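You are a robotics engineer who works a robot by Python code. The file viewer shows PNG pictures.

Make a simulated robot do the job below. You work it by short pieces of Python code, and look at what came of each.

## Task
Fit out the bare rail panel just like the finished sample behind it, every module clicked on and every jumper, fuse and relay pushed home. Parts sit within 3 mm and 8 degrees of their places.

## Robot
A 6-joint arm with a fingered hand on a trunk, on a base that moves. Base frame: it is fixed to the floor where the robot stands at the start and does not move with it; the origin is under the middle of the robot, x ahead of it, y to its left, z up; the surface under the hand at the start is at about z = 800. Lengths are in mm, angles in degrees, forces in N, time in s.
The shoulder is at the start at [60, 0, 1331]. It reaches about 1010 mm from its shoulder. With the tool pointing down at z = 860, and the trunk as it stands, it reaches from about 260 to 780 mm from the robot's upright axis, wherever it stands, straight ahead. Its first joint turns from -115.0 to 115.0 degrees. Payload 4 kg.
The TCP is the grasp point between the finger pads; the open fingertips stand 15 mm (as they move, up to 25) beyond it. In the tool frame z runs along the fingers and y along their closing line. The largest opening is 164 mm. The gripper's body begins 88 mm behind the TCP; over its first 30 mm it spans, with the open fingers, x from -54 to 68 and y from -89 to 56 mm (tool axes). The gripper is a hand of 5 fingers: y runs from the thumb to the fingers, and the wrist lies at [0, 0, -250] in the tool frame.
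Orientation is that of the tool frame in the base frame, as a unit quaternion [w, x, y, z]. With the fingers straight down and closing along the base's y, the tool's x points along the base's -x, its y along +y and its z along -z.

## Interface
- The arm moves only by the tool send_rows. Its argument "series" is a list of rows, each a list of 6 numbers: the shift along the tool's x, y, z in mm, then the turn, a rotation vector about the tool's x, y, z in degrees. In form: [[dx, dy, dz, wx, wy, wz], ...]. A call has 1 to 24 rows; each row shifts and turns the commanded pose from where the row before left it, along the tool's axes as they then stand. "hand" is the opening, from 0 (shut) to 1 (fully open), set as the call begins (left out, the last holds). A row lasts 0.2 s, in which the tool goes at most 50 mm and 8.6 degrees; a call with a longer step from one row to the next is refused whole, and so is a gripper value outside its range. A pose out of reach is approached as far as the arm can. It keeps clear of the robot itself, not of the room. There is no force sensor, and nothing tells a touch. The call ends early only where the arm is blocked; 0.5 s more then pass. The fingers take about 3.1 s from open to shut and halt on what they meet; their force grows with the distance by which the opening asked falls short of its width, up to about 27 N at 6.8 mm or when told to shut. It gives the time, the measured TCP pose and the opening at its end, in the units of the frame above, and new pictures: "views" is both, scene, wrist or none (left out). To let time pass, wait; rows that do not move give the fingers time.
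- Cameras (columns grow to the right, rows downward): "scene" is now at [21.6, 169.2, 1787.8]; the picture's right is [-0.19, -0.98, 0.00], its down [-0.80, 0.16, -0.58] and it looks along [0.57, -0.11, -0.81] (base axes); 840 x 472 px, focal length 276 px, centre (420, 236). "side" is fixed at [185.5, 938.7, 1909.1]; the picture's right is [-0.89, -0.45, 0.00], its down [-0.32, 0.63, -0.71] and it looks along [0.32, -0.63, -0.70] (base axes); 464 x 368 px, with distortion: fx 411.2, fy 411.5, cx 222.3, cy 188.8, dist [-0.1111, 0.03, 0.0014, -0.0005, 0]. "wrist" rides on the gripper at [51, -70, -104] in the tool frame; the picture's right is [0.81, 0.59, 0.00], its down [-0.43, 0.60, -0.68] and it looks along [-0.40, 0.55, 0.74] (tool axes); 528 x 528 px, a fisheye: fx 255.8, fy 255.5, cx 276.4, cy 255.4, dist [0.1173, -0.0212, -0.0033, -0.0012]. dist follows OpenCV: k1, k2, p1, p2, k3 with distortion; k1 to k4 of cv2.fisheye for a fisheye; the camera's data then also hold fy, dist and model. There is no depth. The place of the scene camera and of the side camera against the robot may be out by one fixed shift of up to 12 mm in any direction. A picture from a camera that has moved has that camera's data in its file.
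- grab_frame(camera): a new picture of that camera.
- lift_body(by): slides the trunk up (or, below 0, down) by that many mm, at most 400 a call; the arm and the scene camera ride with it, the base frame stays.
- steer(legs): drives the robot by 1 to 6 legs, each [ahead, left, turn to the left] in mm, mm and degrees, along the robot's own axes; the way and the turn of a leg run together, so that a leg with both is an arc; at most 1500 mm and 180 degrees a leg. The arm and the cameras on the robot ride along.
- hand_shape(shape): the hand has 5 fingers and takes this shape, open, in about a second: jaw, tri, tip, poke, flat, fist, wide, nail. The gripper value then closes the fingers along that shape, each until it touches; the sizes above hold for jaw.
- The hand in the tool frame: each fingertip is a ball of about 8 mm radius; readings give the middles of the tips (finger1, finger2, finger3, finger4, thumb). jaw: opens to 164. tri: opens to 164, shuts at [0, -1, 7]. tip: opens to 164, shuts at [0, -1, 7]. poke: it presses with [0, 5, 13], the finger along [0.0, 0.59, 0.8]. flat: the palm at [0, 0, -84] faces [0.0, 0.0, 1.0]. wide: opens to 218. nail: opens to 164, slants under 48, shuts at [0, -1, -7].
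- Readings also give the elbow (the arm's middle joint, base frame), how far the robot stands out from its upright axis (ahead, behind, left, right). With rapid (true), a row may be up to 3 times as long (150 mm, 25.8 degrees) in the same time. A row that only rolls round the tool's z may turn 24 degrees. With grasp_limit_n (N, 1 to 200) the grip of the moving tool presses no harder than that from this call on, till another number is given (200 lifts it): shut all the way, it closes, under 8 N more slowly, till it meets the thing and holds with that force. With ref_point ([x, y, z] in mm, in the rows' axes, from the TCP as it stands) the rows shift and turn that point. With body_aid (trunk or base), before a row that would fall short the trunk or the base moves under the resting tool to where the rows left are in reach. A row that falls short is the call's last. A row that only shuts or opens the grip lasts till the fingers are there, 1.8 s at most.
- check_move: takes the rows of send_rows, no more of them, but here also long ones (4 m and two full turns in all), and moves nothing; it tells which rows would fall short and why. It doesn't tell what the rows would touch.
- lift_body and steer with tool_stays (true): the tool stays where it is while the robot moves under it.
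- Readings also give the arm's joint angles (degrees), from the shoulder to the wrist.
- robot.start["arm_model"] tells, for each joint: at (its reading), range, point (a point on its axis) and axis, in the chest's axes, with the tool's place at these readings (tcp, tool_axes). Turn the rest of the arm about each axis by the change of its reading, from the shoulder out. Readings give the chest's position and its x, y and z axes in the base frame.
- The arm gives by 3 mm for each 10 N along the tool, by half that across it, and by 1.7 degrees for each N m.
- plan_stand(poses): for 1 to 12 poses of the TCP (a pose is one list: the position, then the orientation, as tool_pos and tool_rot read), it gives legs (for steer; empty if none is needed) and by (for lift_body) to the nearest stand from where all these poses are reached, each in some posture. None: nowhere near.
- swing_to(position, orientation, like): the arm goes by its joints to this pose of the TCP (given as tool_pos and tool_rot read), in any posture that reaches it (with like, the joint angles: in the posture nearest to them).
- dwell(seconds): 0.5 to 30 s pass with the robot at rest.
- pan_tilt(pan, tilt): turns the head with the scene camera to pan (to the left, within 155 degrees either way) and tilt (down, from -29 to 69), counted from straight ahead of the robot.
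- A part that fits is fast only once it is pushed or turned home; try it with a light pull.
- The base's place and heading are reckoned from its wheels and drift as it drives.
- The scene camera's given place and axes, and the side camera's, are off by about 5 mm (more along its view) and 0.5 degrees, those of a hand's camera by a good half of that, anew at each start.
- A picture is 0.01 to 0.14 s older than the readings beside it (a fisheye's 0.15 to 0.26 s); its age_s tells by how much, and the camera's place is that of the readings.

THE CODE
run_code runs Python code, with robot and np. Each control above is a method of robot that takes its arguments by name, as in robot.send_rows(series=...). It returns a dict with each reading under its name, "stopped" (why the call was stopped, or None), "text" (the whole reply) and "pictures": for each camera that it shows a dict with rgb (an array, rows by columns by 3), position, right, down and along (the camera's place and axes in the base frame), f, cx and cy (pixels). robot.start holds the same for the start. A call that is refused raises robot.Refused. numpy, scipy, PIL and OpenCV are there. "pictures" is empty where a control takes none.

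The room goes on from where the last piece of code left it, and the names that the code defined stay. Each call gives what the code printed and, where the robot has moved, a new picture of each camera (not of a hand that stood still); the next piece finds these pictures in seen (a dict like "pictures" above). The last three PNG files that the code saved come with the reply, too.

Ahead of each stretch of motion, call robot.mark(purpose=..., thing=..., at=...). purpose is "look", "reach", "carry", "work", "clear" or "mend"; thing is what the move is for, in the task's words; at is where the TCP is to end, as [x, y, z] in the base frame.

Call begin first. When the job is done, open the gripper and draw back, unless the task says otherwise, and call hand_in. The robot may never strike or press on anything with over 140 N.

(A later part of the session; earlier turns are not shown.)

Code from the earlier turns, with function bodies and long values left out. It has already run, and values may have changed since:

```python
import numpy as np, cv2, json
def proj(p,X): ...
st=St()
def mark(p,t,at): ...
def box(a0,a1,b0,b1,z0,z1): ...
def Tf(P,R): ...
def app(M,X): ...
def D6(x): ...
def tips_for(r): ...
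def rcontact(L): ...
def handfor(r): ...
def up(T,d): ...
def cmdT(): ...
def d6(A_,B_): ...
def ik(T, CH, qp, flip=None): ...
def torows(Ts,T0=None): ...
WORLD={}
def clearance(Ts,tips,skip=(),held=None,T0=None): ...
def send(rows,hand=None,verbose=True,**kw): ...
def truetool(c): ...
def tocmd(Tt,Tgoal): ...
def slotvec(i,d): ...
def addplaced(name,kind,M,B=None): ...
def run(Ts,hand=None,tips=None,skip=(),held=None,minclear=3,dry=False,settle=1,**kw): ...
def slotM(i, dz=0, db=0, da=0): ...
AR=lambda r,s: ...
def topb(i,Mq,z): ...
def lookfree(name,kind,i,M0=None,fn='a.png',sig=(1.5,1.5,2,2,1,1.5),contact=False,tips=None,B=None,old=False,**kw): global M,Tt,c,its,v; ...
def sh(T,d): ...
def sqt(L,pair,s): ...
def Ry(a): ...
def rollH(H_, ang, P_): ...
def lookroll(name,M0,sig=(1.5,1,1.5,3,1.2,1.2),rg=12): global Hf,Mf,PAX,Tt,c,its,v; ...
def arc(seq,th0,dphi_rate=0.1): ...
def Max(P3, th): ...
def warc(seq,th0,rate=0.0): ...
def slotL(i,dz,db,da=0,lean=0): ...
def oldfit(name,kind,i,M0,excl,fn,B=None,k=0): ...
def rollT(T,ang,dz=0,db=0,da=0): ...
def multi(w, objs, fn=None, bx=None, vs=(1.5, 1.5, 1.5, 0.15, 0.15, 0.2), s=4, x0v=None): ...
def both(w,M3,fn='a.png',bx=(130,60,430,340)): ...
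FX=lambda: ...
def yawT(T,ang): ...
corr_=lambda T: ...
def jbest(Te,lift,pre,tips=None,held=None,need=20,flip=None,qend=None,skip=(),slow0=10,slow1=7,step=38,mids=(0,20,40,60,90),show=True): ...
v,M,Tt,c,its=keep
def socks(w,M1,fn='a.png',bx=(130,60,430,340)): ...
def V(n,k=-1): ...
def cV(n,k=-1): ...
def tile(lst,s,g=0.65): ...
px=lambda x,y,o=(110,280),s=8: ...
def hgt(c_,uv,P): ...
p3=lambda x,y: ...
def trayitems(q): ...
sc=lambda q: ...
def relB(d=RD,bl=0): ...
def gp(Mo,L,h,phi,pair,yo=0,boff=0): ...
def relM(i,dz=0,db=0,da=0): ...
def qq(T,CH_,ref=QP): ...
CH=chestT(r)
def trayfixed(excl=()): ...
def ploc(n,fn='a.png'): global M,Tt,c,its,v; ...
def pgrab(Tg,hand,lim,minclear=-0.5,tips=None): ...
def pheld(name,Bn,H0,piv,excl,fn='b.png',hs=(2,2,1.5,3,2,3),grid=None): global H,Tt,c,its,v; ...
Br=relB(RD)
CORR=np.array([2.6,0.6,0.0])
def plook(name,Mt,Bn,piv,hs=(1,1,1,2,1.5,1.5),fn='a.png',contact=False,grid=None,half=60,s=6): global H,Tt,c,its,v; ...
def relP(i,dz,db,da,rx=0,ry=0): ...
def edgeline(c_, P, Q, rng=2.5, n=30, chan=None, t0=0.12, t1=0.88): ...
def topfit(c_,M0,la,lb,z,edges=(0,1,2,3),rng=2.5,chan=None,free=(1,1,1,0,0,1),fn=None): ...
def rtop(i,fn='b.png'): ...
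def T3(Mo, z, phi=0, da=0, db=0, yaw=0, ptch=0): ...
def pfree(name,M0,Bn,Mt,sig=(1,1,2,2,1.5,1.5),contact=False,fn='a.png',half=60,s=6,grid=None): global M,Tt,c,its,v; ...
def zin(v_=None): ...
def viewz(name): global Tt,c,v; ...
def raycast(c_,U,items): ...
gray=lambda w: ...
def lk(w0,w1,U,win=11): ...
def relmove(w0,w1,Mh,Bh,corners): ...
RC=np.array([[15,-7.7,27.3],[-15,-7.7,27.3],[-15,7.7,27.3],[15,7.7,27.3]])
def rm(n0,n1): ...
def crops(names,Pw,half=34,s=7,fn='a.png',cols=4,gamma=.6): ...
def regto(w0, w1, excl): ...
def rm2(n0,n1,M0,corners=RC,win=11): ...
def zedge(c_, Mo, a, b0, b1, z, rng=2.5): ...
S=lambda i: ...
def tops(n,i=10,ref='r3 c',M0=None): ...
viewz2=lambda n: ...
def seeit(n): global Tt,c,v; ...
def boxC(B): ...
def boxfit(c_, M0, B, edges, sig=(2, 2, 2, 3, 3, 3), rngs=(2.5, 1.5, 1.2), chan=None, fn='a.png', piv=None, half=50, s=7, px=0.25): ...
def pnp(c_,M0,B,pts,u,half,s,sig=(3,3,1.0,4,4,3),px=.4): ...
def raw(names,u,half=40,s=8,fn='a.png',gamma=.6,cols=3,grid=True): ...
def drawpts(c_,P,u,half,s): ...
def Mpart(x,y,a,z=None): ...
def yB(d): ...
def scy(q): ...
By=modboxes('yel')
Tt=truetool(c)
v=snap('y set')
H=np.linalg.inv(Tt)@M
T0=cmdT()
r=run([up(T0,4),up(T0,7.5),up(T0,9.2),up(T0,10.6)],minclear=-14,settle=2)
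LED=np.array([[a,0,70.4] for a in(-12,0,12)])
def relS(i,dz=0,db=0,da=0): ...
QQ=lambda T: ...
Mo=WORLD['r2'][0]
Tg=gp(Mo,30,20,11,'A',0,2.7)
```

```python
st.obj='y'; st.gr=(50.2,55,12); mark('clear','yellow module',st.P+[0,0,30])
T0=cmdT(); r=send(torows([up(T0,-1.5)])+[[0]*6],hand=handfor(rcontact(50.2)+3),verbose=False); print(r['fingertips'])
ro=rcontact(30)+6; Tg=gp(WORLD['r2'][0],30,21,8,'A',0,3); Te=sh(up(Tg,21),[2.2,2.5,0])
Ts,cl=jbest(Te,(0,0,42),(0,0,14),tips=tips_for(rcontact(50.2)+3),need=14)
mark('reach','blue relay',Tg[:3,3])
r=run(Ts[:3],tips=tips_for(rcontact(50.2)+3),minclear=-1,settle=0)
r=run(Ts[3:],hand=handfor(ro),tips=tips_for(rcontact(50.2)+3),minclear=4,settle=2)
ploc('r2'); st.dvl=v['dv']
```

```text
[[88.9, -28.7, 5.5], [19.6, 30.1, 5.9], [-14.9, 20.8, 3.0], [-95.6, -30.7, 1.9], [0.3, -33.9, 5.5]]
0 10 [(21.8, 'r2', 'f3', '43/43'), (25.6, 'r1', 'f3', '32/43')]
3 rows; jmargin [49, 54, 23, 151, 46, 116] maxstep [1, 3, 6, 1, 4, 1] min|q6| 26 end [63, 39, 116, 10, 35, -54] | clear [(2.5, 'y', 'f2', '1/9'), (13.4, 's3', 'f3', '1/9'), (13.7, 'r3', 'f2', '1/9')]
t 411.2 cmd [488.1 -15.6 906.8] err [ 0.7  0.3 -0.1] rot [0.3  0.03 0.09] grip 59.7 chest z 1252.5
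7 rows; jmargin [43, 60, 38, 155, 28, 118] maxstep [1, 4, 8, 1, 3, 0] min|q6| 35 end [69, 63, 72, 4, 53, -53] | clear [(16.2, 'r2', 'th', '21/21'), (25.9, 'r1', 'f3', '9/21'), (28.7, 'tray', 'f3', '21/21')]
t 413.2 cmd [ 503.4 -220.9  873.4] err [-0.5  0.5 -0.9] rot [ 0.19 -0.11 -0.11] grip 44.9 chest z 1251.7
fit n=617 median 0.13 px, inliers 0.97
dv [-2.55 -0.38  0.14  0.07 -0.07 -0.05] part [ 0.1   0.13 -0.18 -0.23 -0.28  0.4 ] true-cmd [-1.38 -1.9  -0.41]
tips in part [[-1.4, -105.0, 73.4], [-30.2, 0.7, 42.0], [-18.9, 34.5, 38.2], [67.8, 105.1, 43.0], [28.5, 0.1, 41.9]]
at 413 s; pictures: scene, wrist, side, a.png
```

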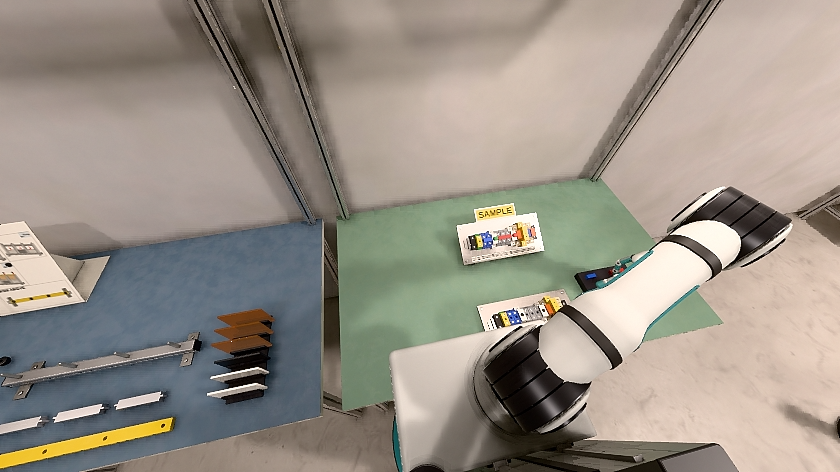

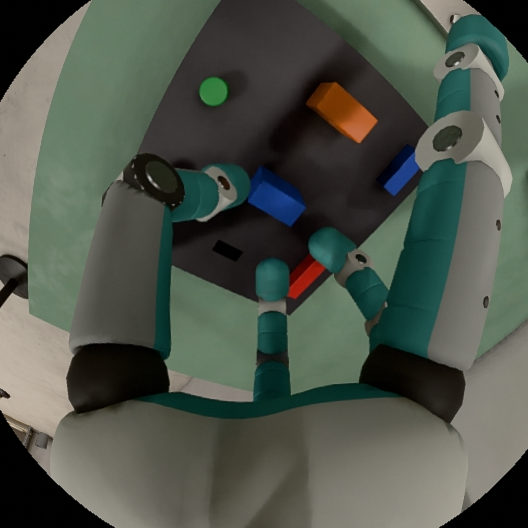

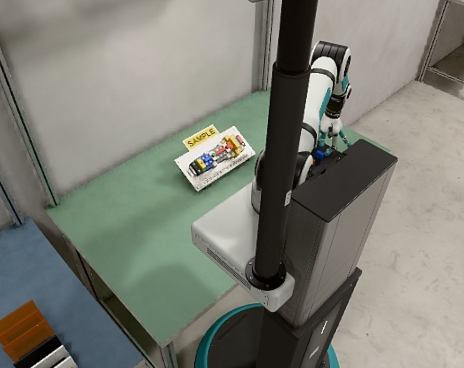

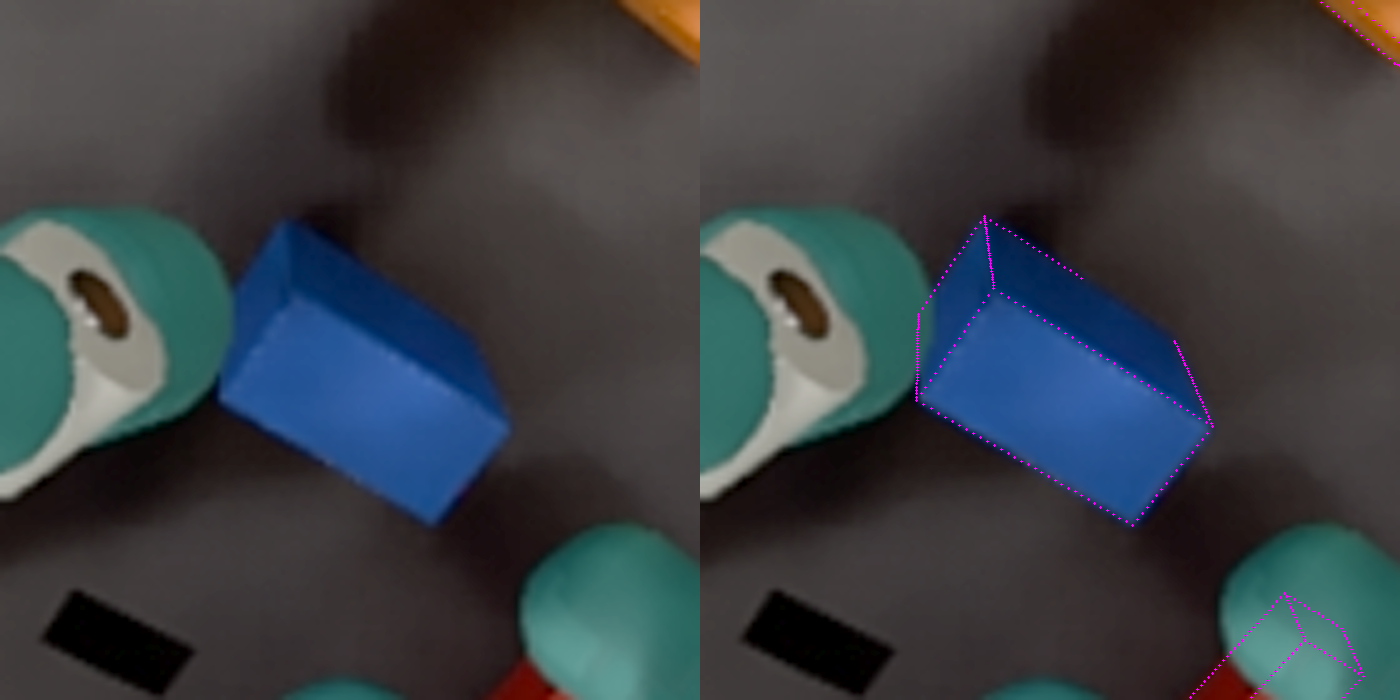

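```python
M2_=M.copy(); WORLD['r2']=(M,Br); Tg=gp(M,30,21,8,'A',0,3); hg=handfor(rcontact(30)-3)
pgrab(Tg,hg,4); H0=np.linalg.inv(Tg)@M; WORLD.pop('r2')
mark('carry','blue relay',(relS(12)@np.linalg.inv(H0))[:3,3]); T0=cmdT()
pheld('r2 gripped',Br,H0,21,('r2',),hs=(2,2,1.,1,.7,3)); Hg=H.copy(); print(d6(M2_,Tt@H).round(2))
```

```text
to grasp [-3.8  0.5 20.5  0.4  0.  -0.3]
3 rows; jmargin [43, 82, 68, 161, 28, 118] maxstep [0, 1, 1, 1, 0, 0] min|q6| 52 end [69, 65, 70, 3, 52, -54] | clear [(4.8, 'r2', 'th', '9/9'), (9.2, 'tray', 'f3', '9/9'), (20.9, 'jr', 'f2', '9/9')]
t 414.1 cmd [ 502.6 -221.7  852.5] err [-0.1 -0.1  0.5] rot [0.29 0.08 0.16] grip 44.5 chest z 1251.7
grip 29.4 [[100.7, -31.8, -0.5], [13.5, 20.0, 7.4], [-12.1, 17.6, 4.2], [-100.3, -32.0, 0.1], [0.0, -21.0, 5.9]]
fit n=613 median 0.16 px, inliers 0.96
dh [-2.61  1.38  0.15 -0.13 -1.66  0.13] true-cmd [-1.61 -1.71 -0.19] tips in part [[2.1, -94.6, 41.2], [-20.6, 2.4, 20.4], [-10.4, 26.2, 20.1], [64.0, 94.5, 12.6], [22.6, 2.6, 20.7]]
[-1.66  1.15  0.39 -0.19 -1.8   0.3 ]
at 416 s; pictures: scene, wrist, side, b.png
```

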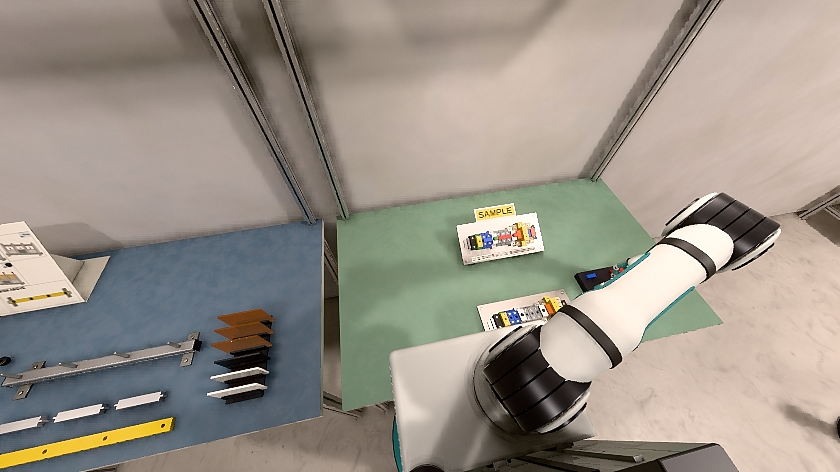

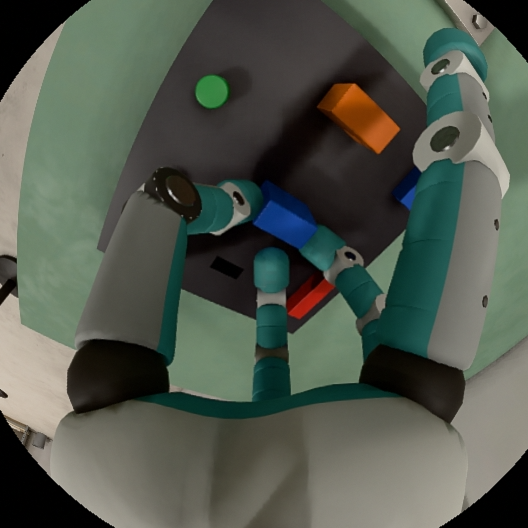

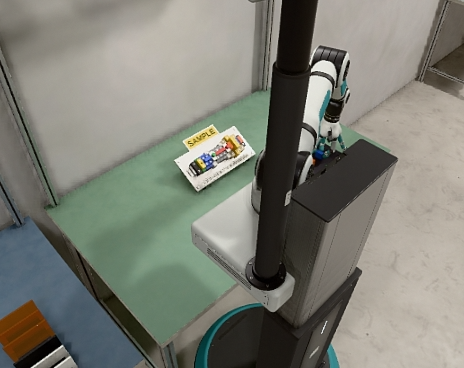

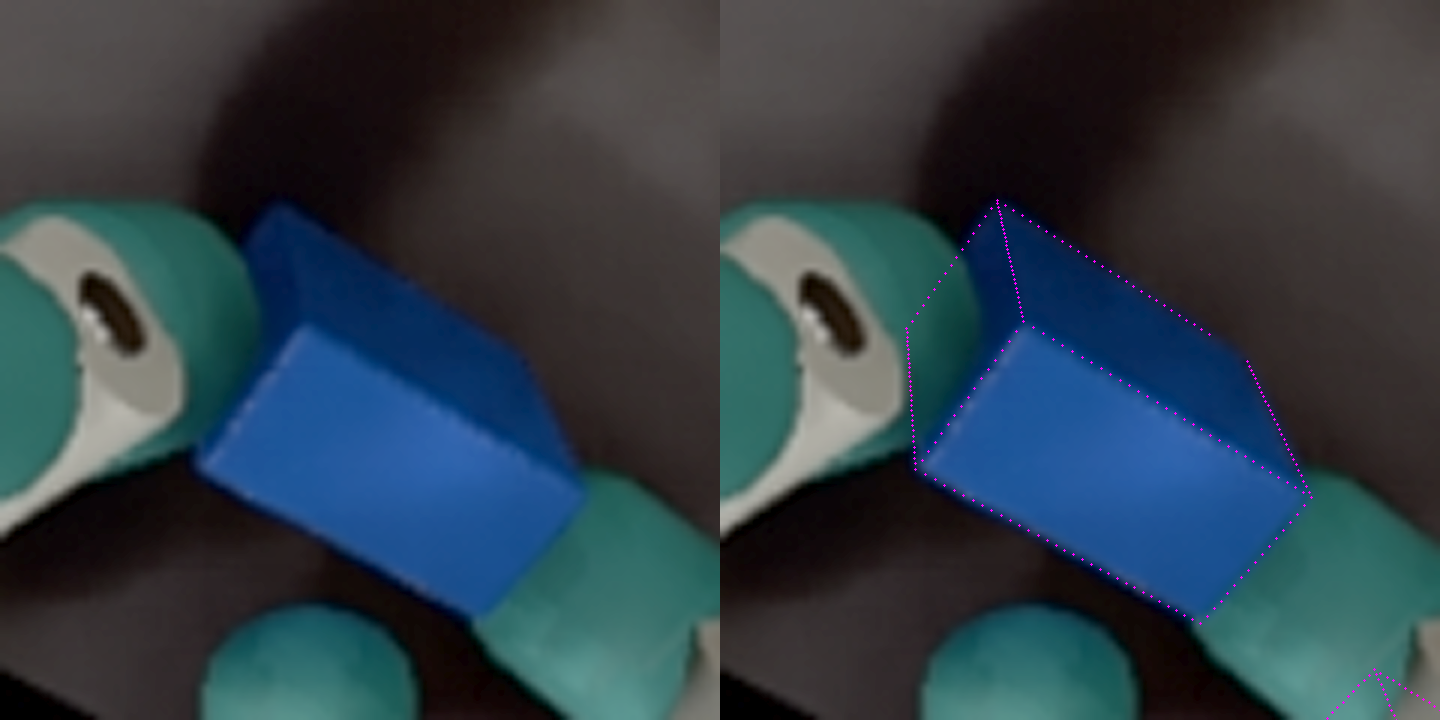

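```python
Hi=np.linalg.inv(H); Te=sh(relS(12,dz=42,db=3)@Hi,CORR)
Ts,cl=jbest(Te,(0,0,36),(0,-8,8),held=(H,Br+[box(-9,9,-3.5,3.5,-11,0)]),need=10,slow0=7)
r=run(Ts,held=(H,Br+[box(-9,9,-3.5,3.5,-11,0)]),minclear=-0.5,skip=('tray',),settle=2); print(r['fingertips'])
plook('r2 over',relS(12),Br,21,hs=(1.5,1.5,.7,3,2,2),grid=[AR(2,.5),AR(2,.5),[0],AR(4,2),AR(2,2),AR(2,2)])
```

```text
0 10 [(3.7, 'r1', 'held', '1/37'), (31.0, 'tray', 'held', '1/37')]
20 11 [(15.5, 'r1', 'held', '1/40'), (42.2, 'tray', 'held', '1/40')]
11 rows; jmargin [43, 51, 22, 153, 28, 117] maxstep [1, 5, 9, 1, 4, 0] min|q6| 27 end [63, 34, 125, 11, 27, -55] | clear [(4.0, 'y', 'held', '33/33'), (15.5, 'r1', 'held', '11/33'), (17.6, 'table', 'held', '1/33')]
t 418.6 cmd [472.   17.5 907.7] err [0.2 2.  0. ] rot [0.02 0.09 0.01] grip 28.6 chest z 1251.4
[[98.9, -32.3, 0.0], [13.3, 18.7, 7.0], [-12.1, 17.6, 4.2], [-100.3, -32.0, 0.1], [0.0, -21.0, 5.7]]
fit n=1776 median 0.26 px, inliers 0.86
dv [-1.34 -1.65 -0.45 -0.23 -0.01 -0.06] dh [ 0.69 -0.49 -0.32  1.61 -0.84  0.51] sd [0.18 0.13 0.35 0.19 0.4  0.22]
VS PLACE [ 0.38  2.51 42.26  1.7  -0.66  0.57] true-cmd [-2.05  0.03  0.58] tips in part [[1.9, -92.1, 43.3], [-20.0, 2.9, 21.4], [-10.8, 26.7, 19.8], [64.0, 94.1, 9.3], [21.9, 2.9, 20.8]]
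at 419 s; pictures: scene, wrist, side, a.png
```

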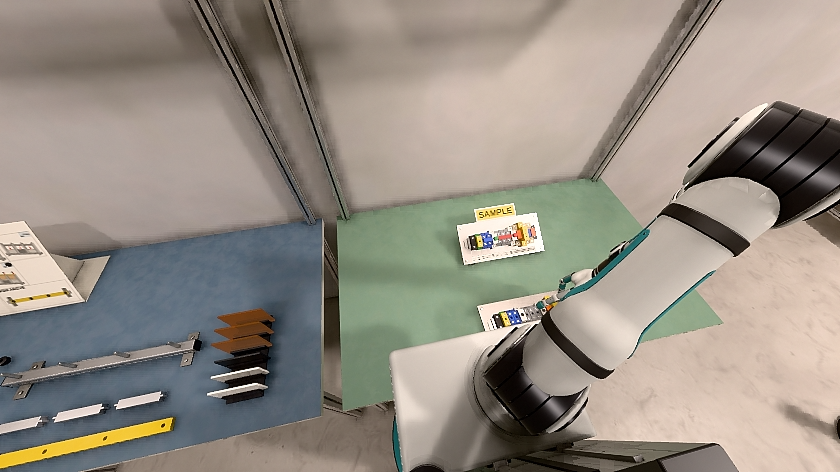

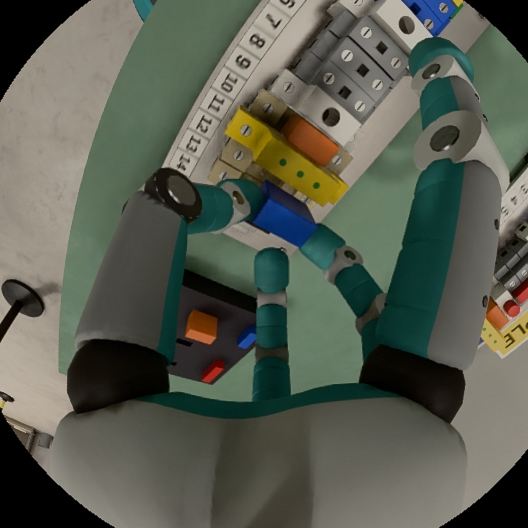

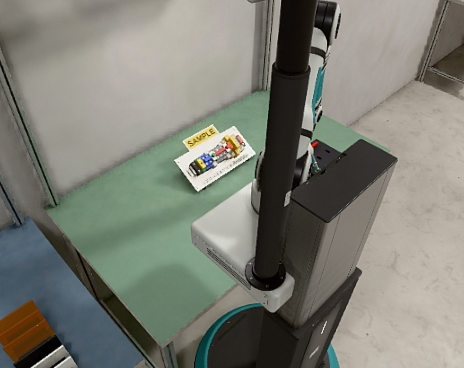

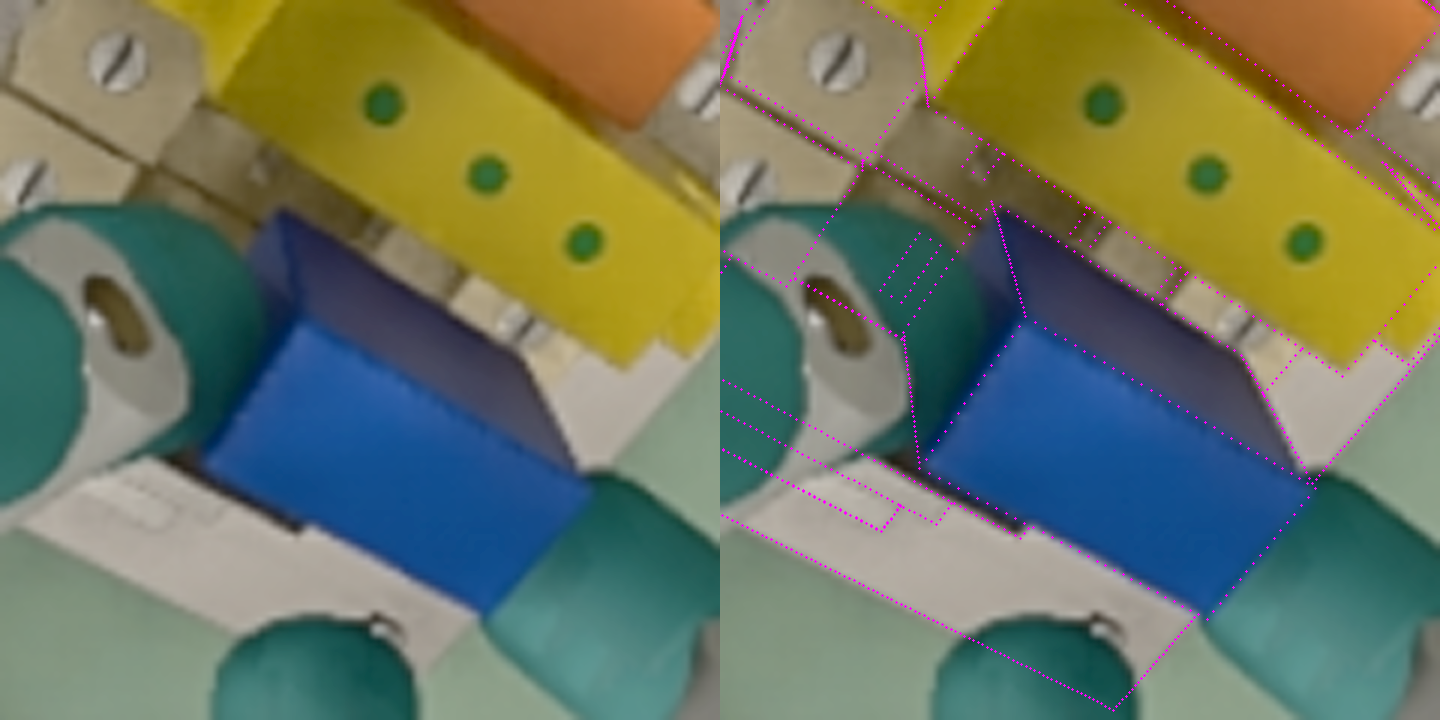

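```python
def godown(Mt,zs,bs,as_=None,held=None,minclear=-1,settle=2,**kw):
    Hi=np.linalg.inv(H); cur=d6(Mt,Tt@H); n=len(zs); as_=[0]*n if as_ is None else as_
    Ts=[tocmd(Tt,Mt@Tf([a,b,z],np.eye(3))@D6(np.r_[0,0,0,cur[3:]*max(0,1-(j+1)/min(n,2))])@Hi) for j,(z,b,a) in enumerate(zip(zs,bs,as_))]
    return run(Ts,held=held,minclear=minclear,settle=settle,**kw)
r=godown(relS(12),[34,24,17,13.5],[2,1.3,.6,.3],held=(H,Br)); print(r['fingertips'])
plook('r2 low',relS(12),Br,21,hs=(.5,.5,.3,.5,.5,.7))
```

```text
4 rows; jmargin [49, 54, 23, 149, 54, 114] maxstep [0, 2, 1, 2, 1, 2] min|q6| 26 end [63, 40, 123, 15, 26, -58] | clear [(1.8, 'y', 'held', '12/12'), (10.9, 's1', 'held', '12/12'), (11.2, 's3', 'held', '12/12')]
t 419.9 cmd [471.9  19.  878.6] err [ 1.3  0.4 -0.6] rot [0.13 0.14 0.27] grip 28.6 chest z 1251.4
[[98.9, -32.3, 0.0], [13.3, 18.7, 7.0], [-12.1, 17.6, 4.2], [-100.3, -32.0, 0.1], [0.0, -21.0, 5.7]]
fit n=1927 median 0.27 px, inliers 0.87
dv [-2.03 -2.1  -0.98 -0.05  0.14 -0.11] dh [-0.1   0.18 -0.05 -0.37  0.23  0.28] sd [0.15 0.12 0.26 0.46 0.38 0.32]
VS PLACE [ 0.09  0.91 13.45 -0.71  0.07  0.53] true-cmd [-2.12 -0.74  0.52] tips in part [[1.5, -92.4, 42.8], [-19.8, 2.8, 21.4], [-10.6, 26.6, 20.0], [64.6, 93.7, 10.2], [22.0, 2.7, 20.9]]
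at 420 s; pictures: scene, wrist, side, a.png
```

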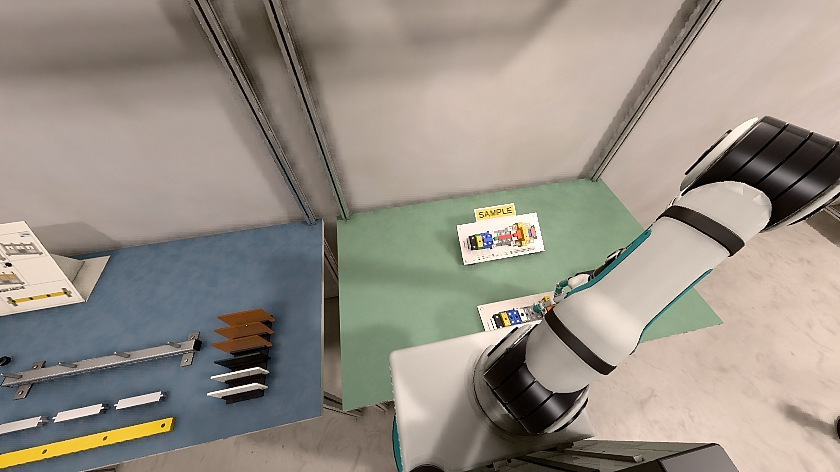

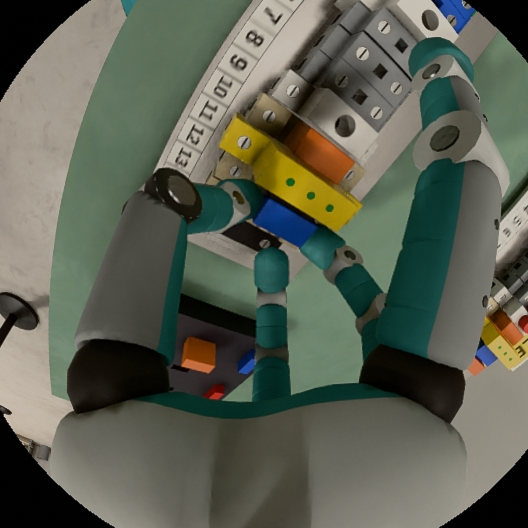

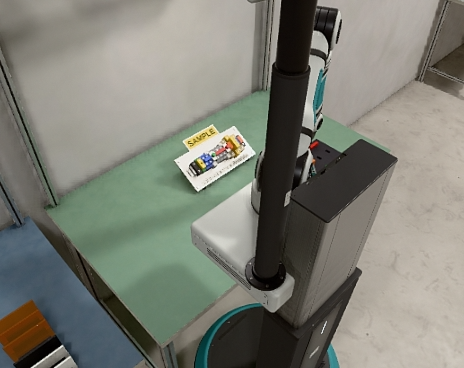

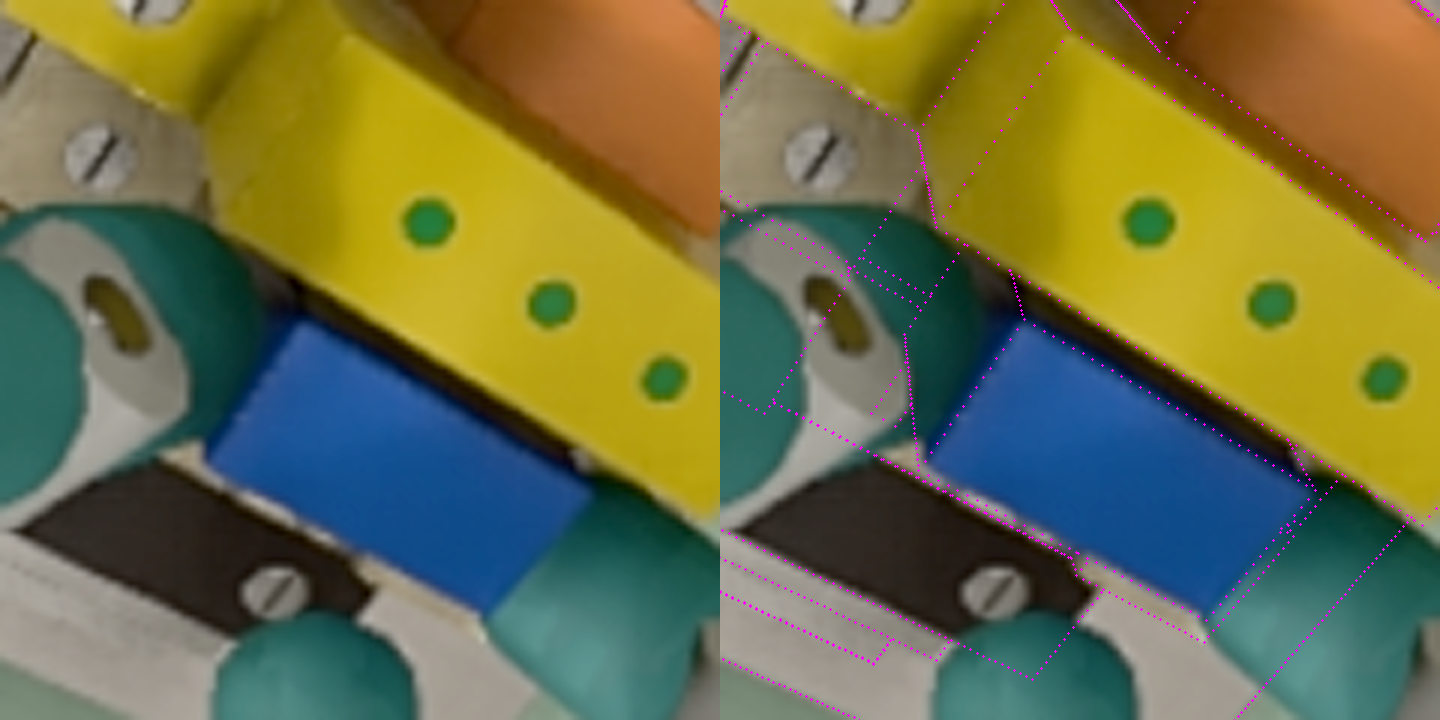

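```python
mark('work','blue relay',st.P+[0,0,-18]); T0=cmdT(); e=slotvec(12,[0,-0.6,0])
r=run([sh(T0,e+[0,0,z]) for z in(-1.5,-4,-7,-10,-12.5)],minclear=-3,settle=2); print(r['fingertips'])
seeit('r2 in'); print('hand says',d6(relS(12),Tt@H).round(2)); raw(['r2 low','r2 in'],np.array([280,222]),half=45,s=7)
def inhand(n0,n1,pts,win=11):
    U=proj(cV(n0),pts); U1,ok=lk(V(n0),V(n1),U,win); print(n0,'->',n1,'in-hand px',(U1-U).round(2).tolist())
inhand('r2 low','r2 in',app(truetool(cV('r2 low'))@H,RC))
```

```text
5 rows; jmargin [49, 58, 24, 148, 55, 113] maxstep [0, 0, 0, 0, 0, 0] min|q6| 25 end [63, 41, 122, 16, 25, -59] | clear [(3.1, 'y', 'th', '4/15'), (10.7, 's1', 'th', '15/15'), (11.4, 's3', 'f3', '15/15')]
t 421.5 cmd [471.9  19.6 866.1] err [ 1.3 -0.8 -0.4] rot [0.13 0.14 0.27] grip 28.6 chest z 1251.4
[[98.9, -32.3, 0.0], [13.3, 18.7, 7.0], [-12.1, 17.6, 4.2], [-100.3, -32.0, 0.1], [0.0, -21.0, 5.7]]
r2 in true-cmd [-1.9 -0.2  0.6] reading [ 1.3 -0.8 -0.4]
hand says [-0.16 -0.22  1.02 -0.63  0.09  0.46]
r2 low -> r2 in in-hand px [[-5.68, 9.44], [-35.24, -10.42], [-10.31, 7.05], [-9.18, 5.11]]
at 422 s; pictures: scene, wrist, side, a.png
```

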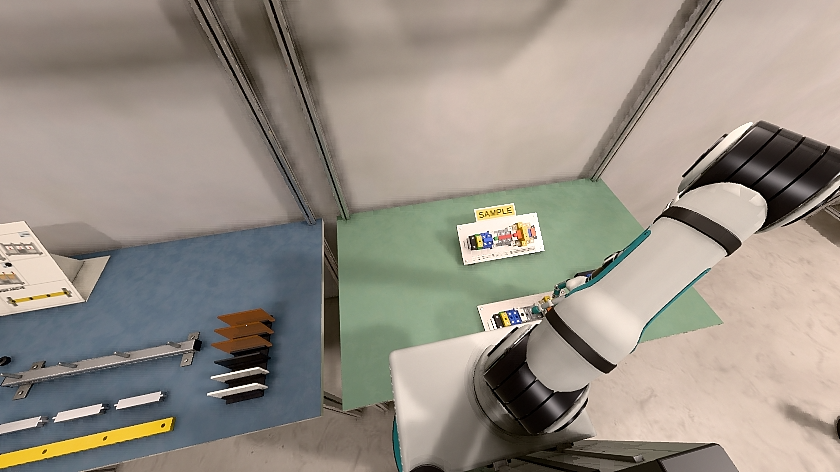

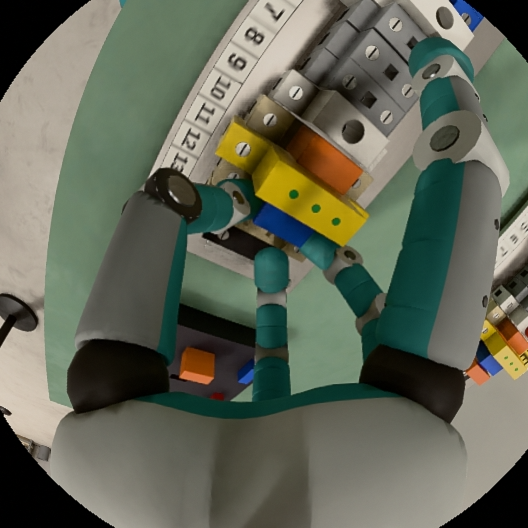

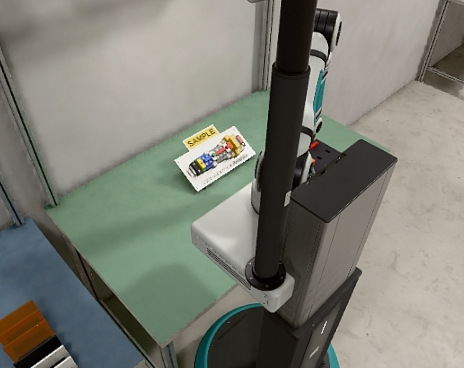

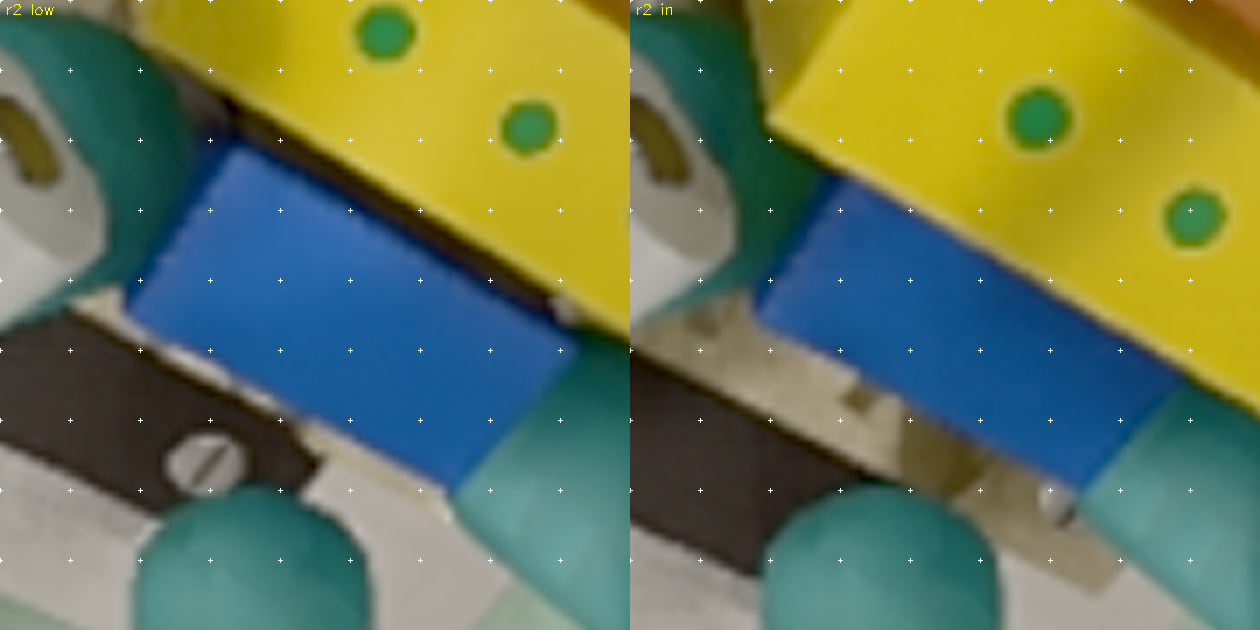

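```python
T0=cmdT(); e=slotvec(12,[0,0.4,0])
r=run([sh(T0,e+[0,0,-1.8])],minclear=-3,settle=2); seeit('r2 seat'); print('hand says',d6(relS(12),Tt@H).round(2))
T0=cmdT(); r=run([T0,T0,up(T0,-2.7),up(T0,-5.4)],hand=hg,grasp_limit_n=12,minclear=-5,settle=2); print(r['fingertips'])
seeit('r2 home'); print('hand says',d6(relS(12),Tt@H).round(2)); raw(['r2 in','r2 seat','r2 home'],np.array([280,222]),half=45,s=7)
```

```text
1 rows; jmargin [49, 60, 25, 148, 57, 113] maxstep [0, 0, 0, 0, 0, 0] min|q6| 24 end [63, 42, 122, 16, 24, -59] | clear [(3.2, 'y', 'th', '1/3'), (8.9, 's1', 'th', '3/3'), (9.8, 's3', 'f3', '3/3')]
t 422.3 cmd [471.9  19.2 864.3] err [0.4 0.9 1.1] rot [0.21 0.23 0.27] grip 28.6 chest z 1251.4
r2 seat true-cmd [-2.  -1.   1.4] reading [0.4 0.9 1.1]
hand says [-0.03  0.99  0.06 -0.64  0.07  0.43]
4 rows; jmargin [49, 60, 25, 148, 57, 112] maxstep [0, 0, 0, 0, 0, 0] min|q6| 24 end [63, 43, 122, 16, 24, -60] | clear [(3.0, 's1', 'th', '12/12'), (3.4, 'y', 'th', '8/12'), (5.2, 's3', 'th', '12/12')]
t 423.9 cmd [471.9  19.2 858.9] err [ 0.3 -0.   3. ] rot [0.21 0.06 0.26] grip 28.8 chest z 1251.4
[[88.7, -28.7, 4.7], [13.4, 18.6, 6.2], [-8.5, 11.5, 3.4], [-88.8, -29.9, 4.6], [0.3, -20.7, 5.8]]
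r2 home true-cmd [-2.4 -0.4  3.3] reading [ 0.3 -0.   3. ]
hand says [ 0.35  0.44 -3.45 -0.62  0.12  0.57]
at 424 s; pictures: scene, wrist, side, a.png
```

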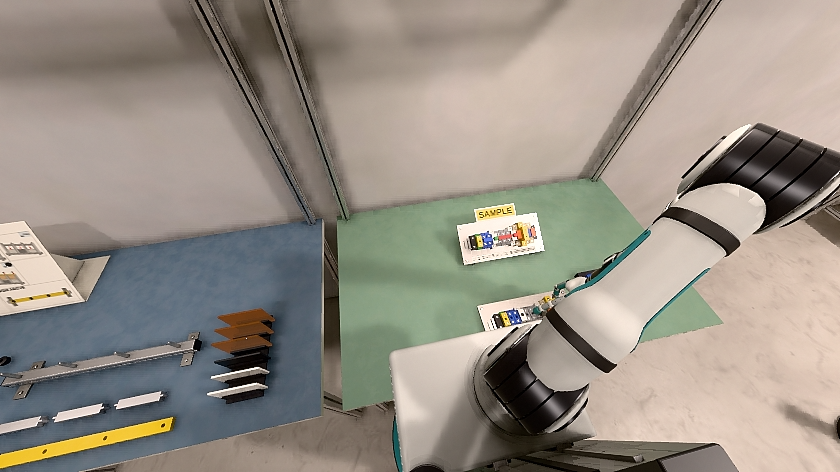

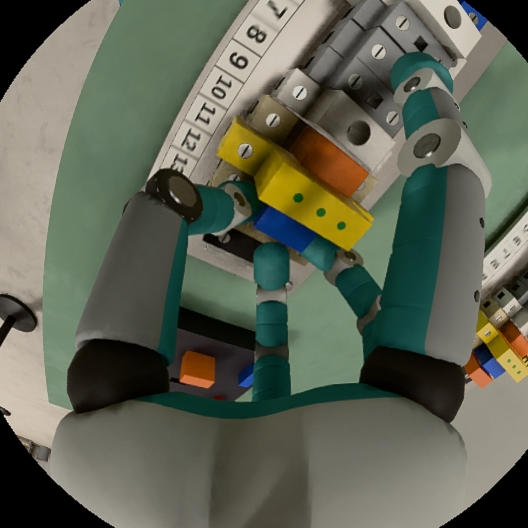

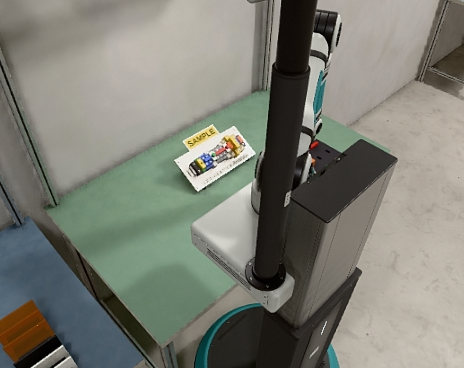

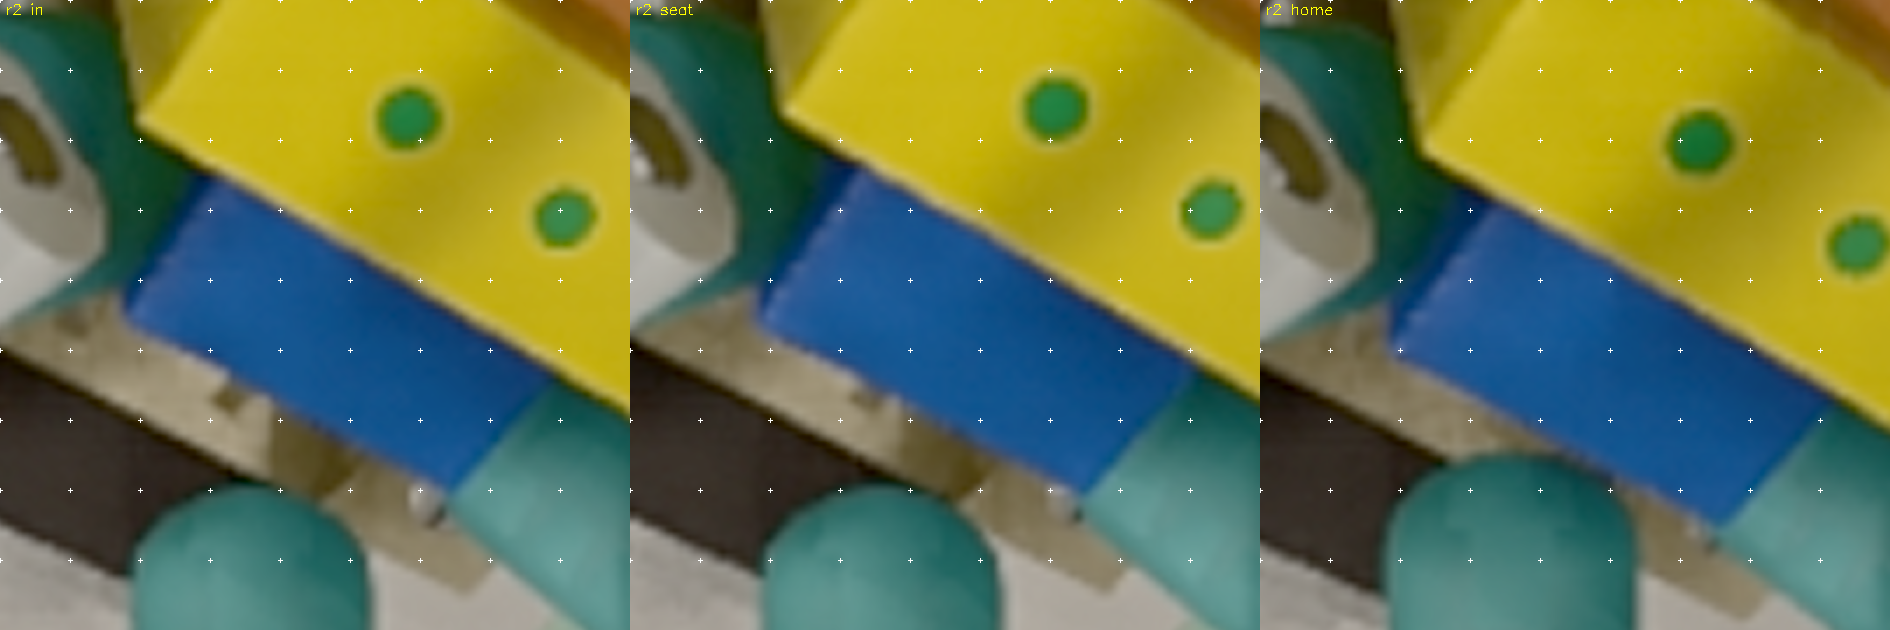

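```python
T0=cmdT(); ho=handfor(rcontact(30)+2.5)
r=send(torows([up(T0,1.5)]),hand=ho,verbose=False); r=send([[0]*6],hand=ho,verbose=False); print(r['fingertips'])
seeit('r2 free')
T0=up(cmdT(),1.5); r=send(torows([T0])+[[0]*6]*3,hand=hg,grasp_limit_n=1,verbose=False); print(r['fingertips'])
seeit('r2 pinch')
r=run([up(T0,1.2),up(T0,2.4),up(T0,3.5)],minclear=-5,settle=2); print(r['fingertips'])
seeit('r2 pull'); raw(['r2 free','r2 pinch','r2 pull'],np.array([280,222]),half=45,s=7)
for a,b in(('r2 free','r2 pinch'),('r2 pinch','r2 pull')): rm2(a,b,relS(12,db=.5),corners=RC[2:],win=9)
```

```text
[[105.1, -34.2, -4.3], [16.1, 21.8, 6.9], [-14.7, 20.0, 6.1], [-108.9, -36.5, -7.6], [-0.6, -26.5, 5.3]]
r2 free true-cmd [-2.5 -0.7  0.7] reading [ 0.1  0.8 -0.8]
[[108.1, -34.6, -6.2], [13.0, 18.8, 7.0], [-12.6, 16.6, 7.0], [-109.8, -36.3, -8.0], [0.7, -23.6, 6.8]]
r2 pinch true-cmd [-2.1 -1.1  0.8] reading [ 0.8 -0.7  0.8]
3 rows; jmargin [49, 60, 25, 148, 56, 113] maxstep [0, 0, 0, 0, 0, 0] min|q6| 24 end [63, 42, 122, 16, 25, -59] | clear [(2.8, 'y', 'th', '1/9'), (5.8, 's1', 'th', '1/9'), (6.0, 's3', 'f3', '1/9')]
t 427.7 cmd [471.9  19.2 865.4] err [ 1.   0.5 -0.5] rot [0.13 0.14 0.27] grip 27.7 chest z 1251.4
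[[108.1, -34.6, -6.2], [14.2, 18.6, 7.0], [-12.6, 16.6, 7.0], [-108.5, -35.6, -7.5], [0.7, -23.6, 6.8]]
r2 pull true-cmd [-2.5 -0.9  0.1] reading [ 1.   0.5 -0.5]
r2 free -> r2 pinch n 143 res 0.09 hand moved [ 0.39 -0.39  1.76] px vs fixed [[-3.869999885559082, 1.0700000524520874], [-0.20000000298023224, 3.440000057220459]] px per mm (a,b,z) [[-1.46, -0.78], [-1.15, 1.36], [0.42, 1.08]]
r2 pinch -> r2 pull n 156 res 0.11 hand moved [-0.41  0.16  2.81] px vs fixed [[1.159999966621399, 1.149999976158142], [-0.07999999821186066, 0.09000000357627869]] px per mm (a,b,z) [[-1.44, -0.77], [-1.13, 1.35], [0.41, 1.05]]
at 428 s; pictures: scene, wrist, side, a.png
```

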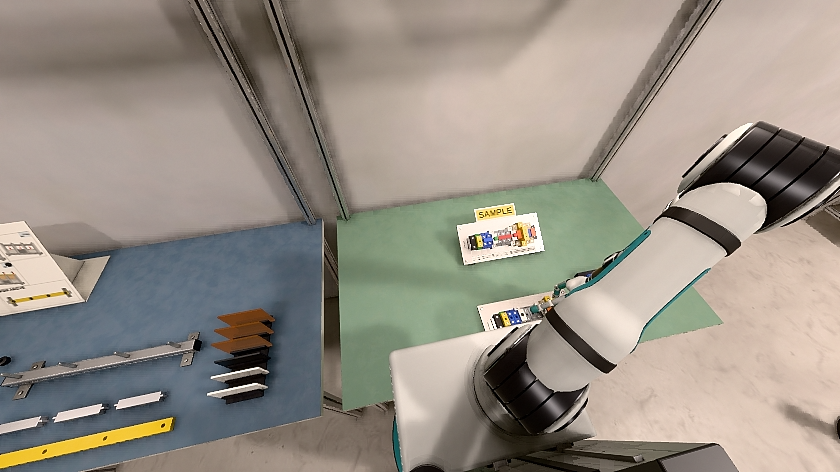

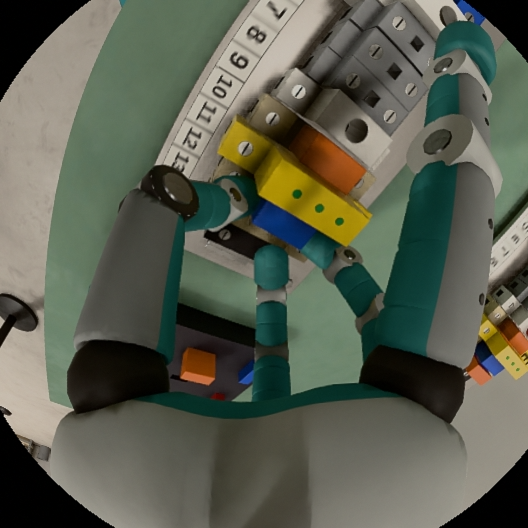

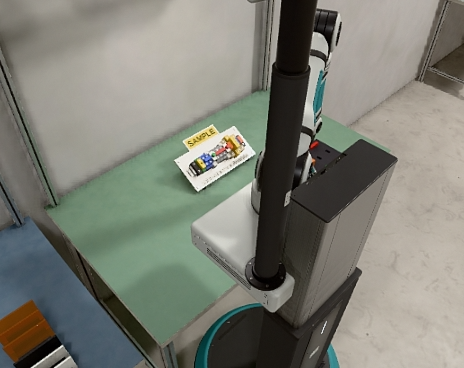

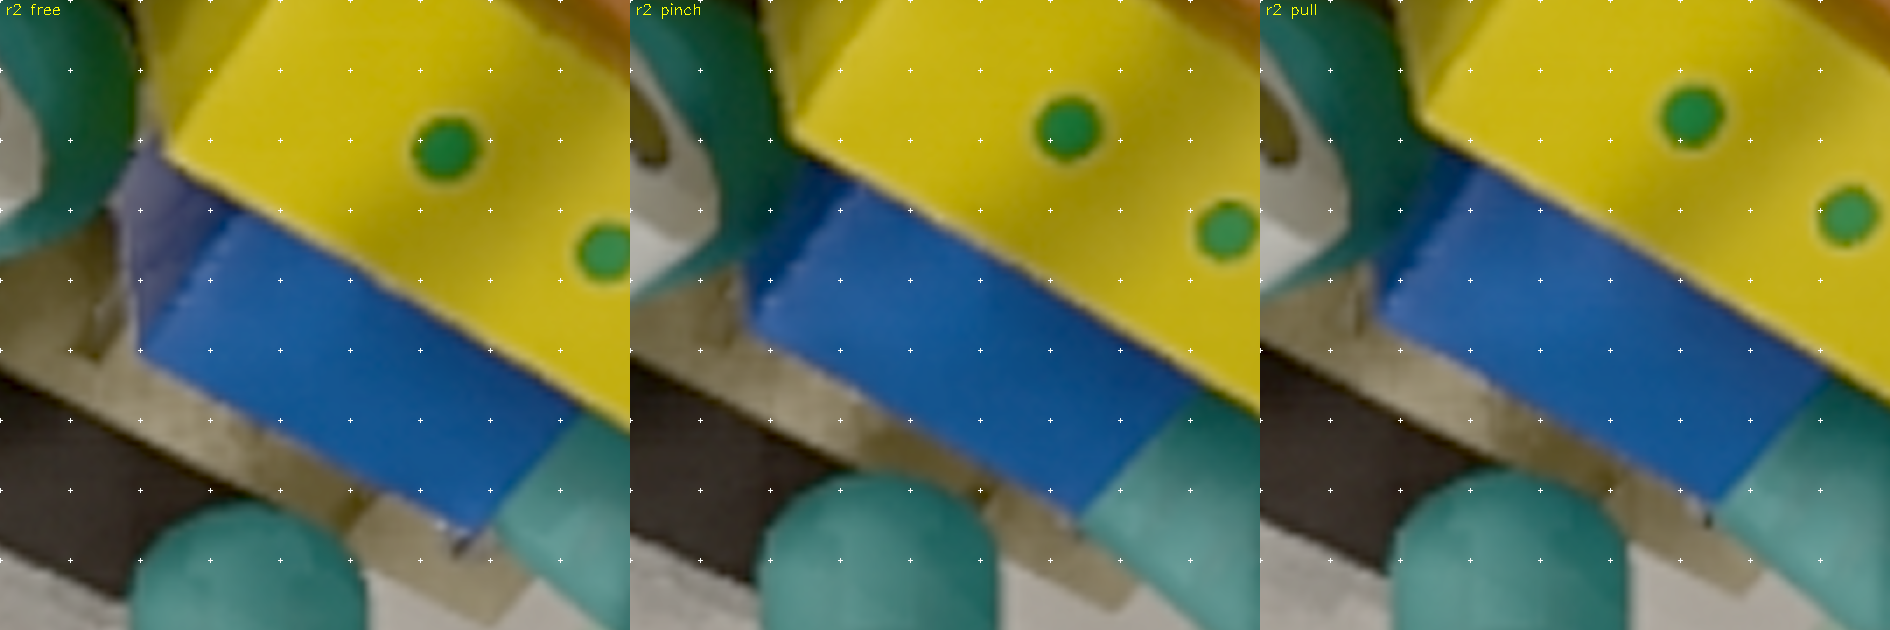

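```python
def corner2(n,M0,rng=2.0):
    # right top edge and both end edges of a relay half hidden by the yellow head
    c_,N_,e=regto(V('r2 free'),V(n),[(relS(12),[b+[[-5]*3,[5,5,15]] for b in Br])])
    Mx,res=boxfit(c_,M0,Br[0],[(2,3,.1,.9),(1,2,.45,.9),(3,0,.1,.55)],sig=(3,3,3,.01,.01,2),chan=np.array([-.6,-.4,1.]),fn=None)
    print('%-10s'%n,'top',(app(np.linalg.inv(relS(12))@Mx,[0,0,27.3])-[0,0,27.3]).round(2),'yaw %.1f'%d6(relS(12),Mx)[5],'hand',truetool(c_)[:3,3].round(2))
T0=cmdT(); r=run([sh(T0,[1.0,0.3,0.5]),sh(T0,[1.3,0.4,1.8]),sh(T0,[1.3,0.4,3.2])],minclear=-5,settle=2); print(r['fingertips'])
seeit('r2 pull b'); raw(['r2 pinch','r2 pull','r2 pull b'],np.array([280,222]),half=45,s=7)
for n in['r2 in','r2 seat','r2 home','r2 free','r2 pinch','r2 pull','r2 pull b']: corner2(n,relS(12,db=.5,dz=1))
```

```text
3 rows; jmargin [49, 59, 25, 148, 56, 113] maxstep [0, 0, 0, 0, 0, 0] min|q6| 25 end [63, 41, 122, 15, 25, -59] | clear [(2.2, 'y', 'th', '8/9'), (8.5, 's3', 'f3', '3/9'), (9.1, 's1', 'th', '1/9')]
t 428.9 cmd [473.2  19.6 868.6] err [-0.1  1.  -0.2] rot [0.13 0.14 0.27] grip 27.7 chest z 1251.4
[[108.1, -34.6, -6.2], [12.9, 19.1, 7.0], [-12.6, 16.6, 7.0], [-108.5, -35.6, -7.5], [0.7, -23.6, 6.8]]
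r2 pull b true-cmd [-2.7 -0.1  0.1] reading [-0.1  1.  -0.2]
r2 in      top [ 0.6  -0.62  2.11] yaw 0.0 hand [470.01  19.43 866.72]
r2 seat    top [0.63 0.62 1.62] yaw 0.0 hand [469.86  18.21 865.89]
r2 home    top [0.31 0.78 0.76] yaw -0.7 hand [469.41  18.75 862.35]
r2 free    top [0.14 0.51 0.87] yaw -0.7 hand [469.4   18.5  861.09]
r2 pinch   top [1.48 0.58 1.6 ] yaw -2.3 hand [469.76  18.11 862.86]
r2 pull    top [ 2.79 -0.86  5.4 ] yaw -1.4 hand [469.44  18.29 865.57]
r2 pull b  top [ 1.08 -1.24  7.45] yaw -2.4 hand [470.51  19.47 868.61]
at 429 s; pictures: scene, wrist, side, a.png
```

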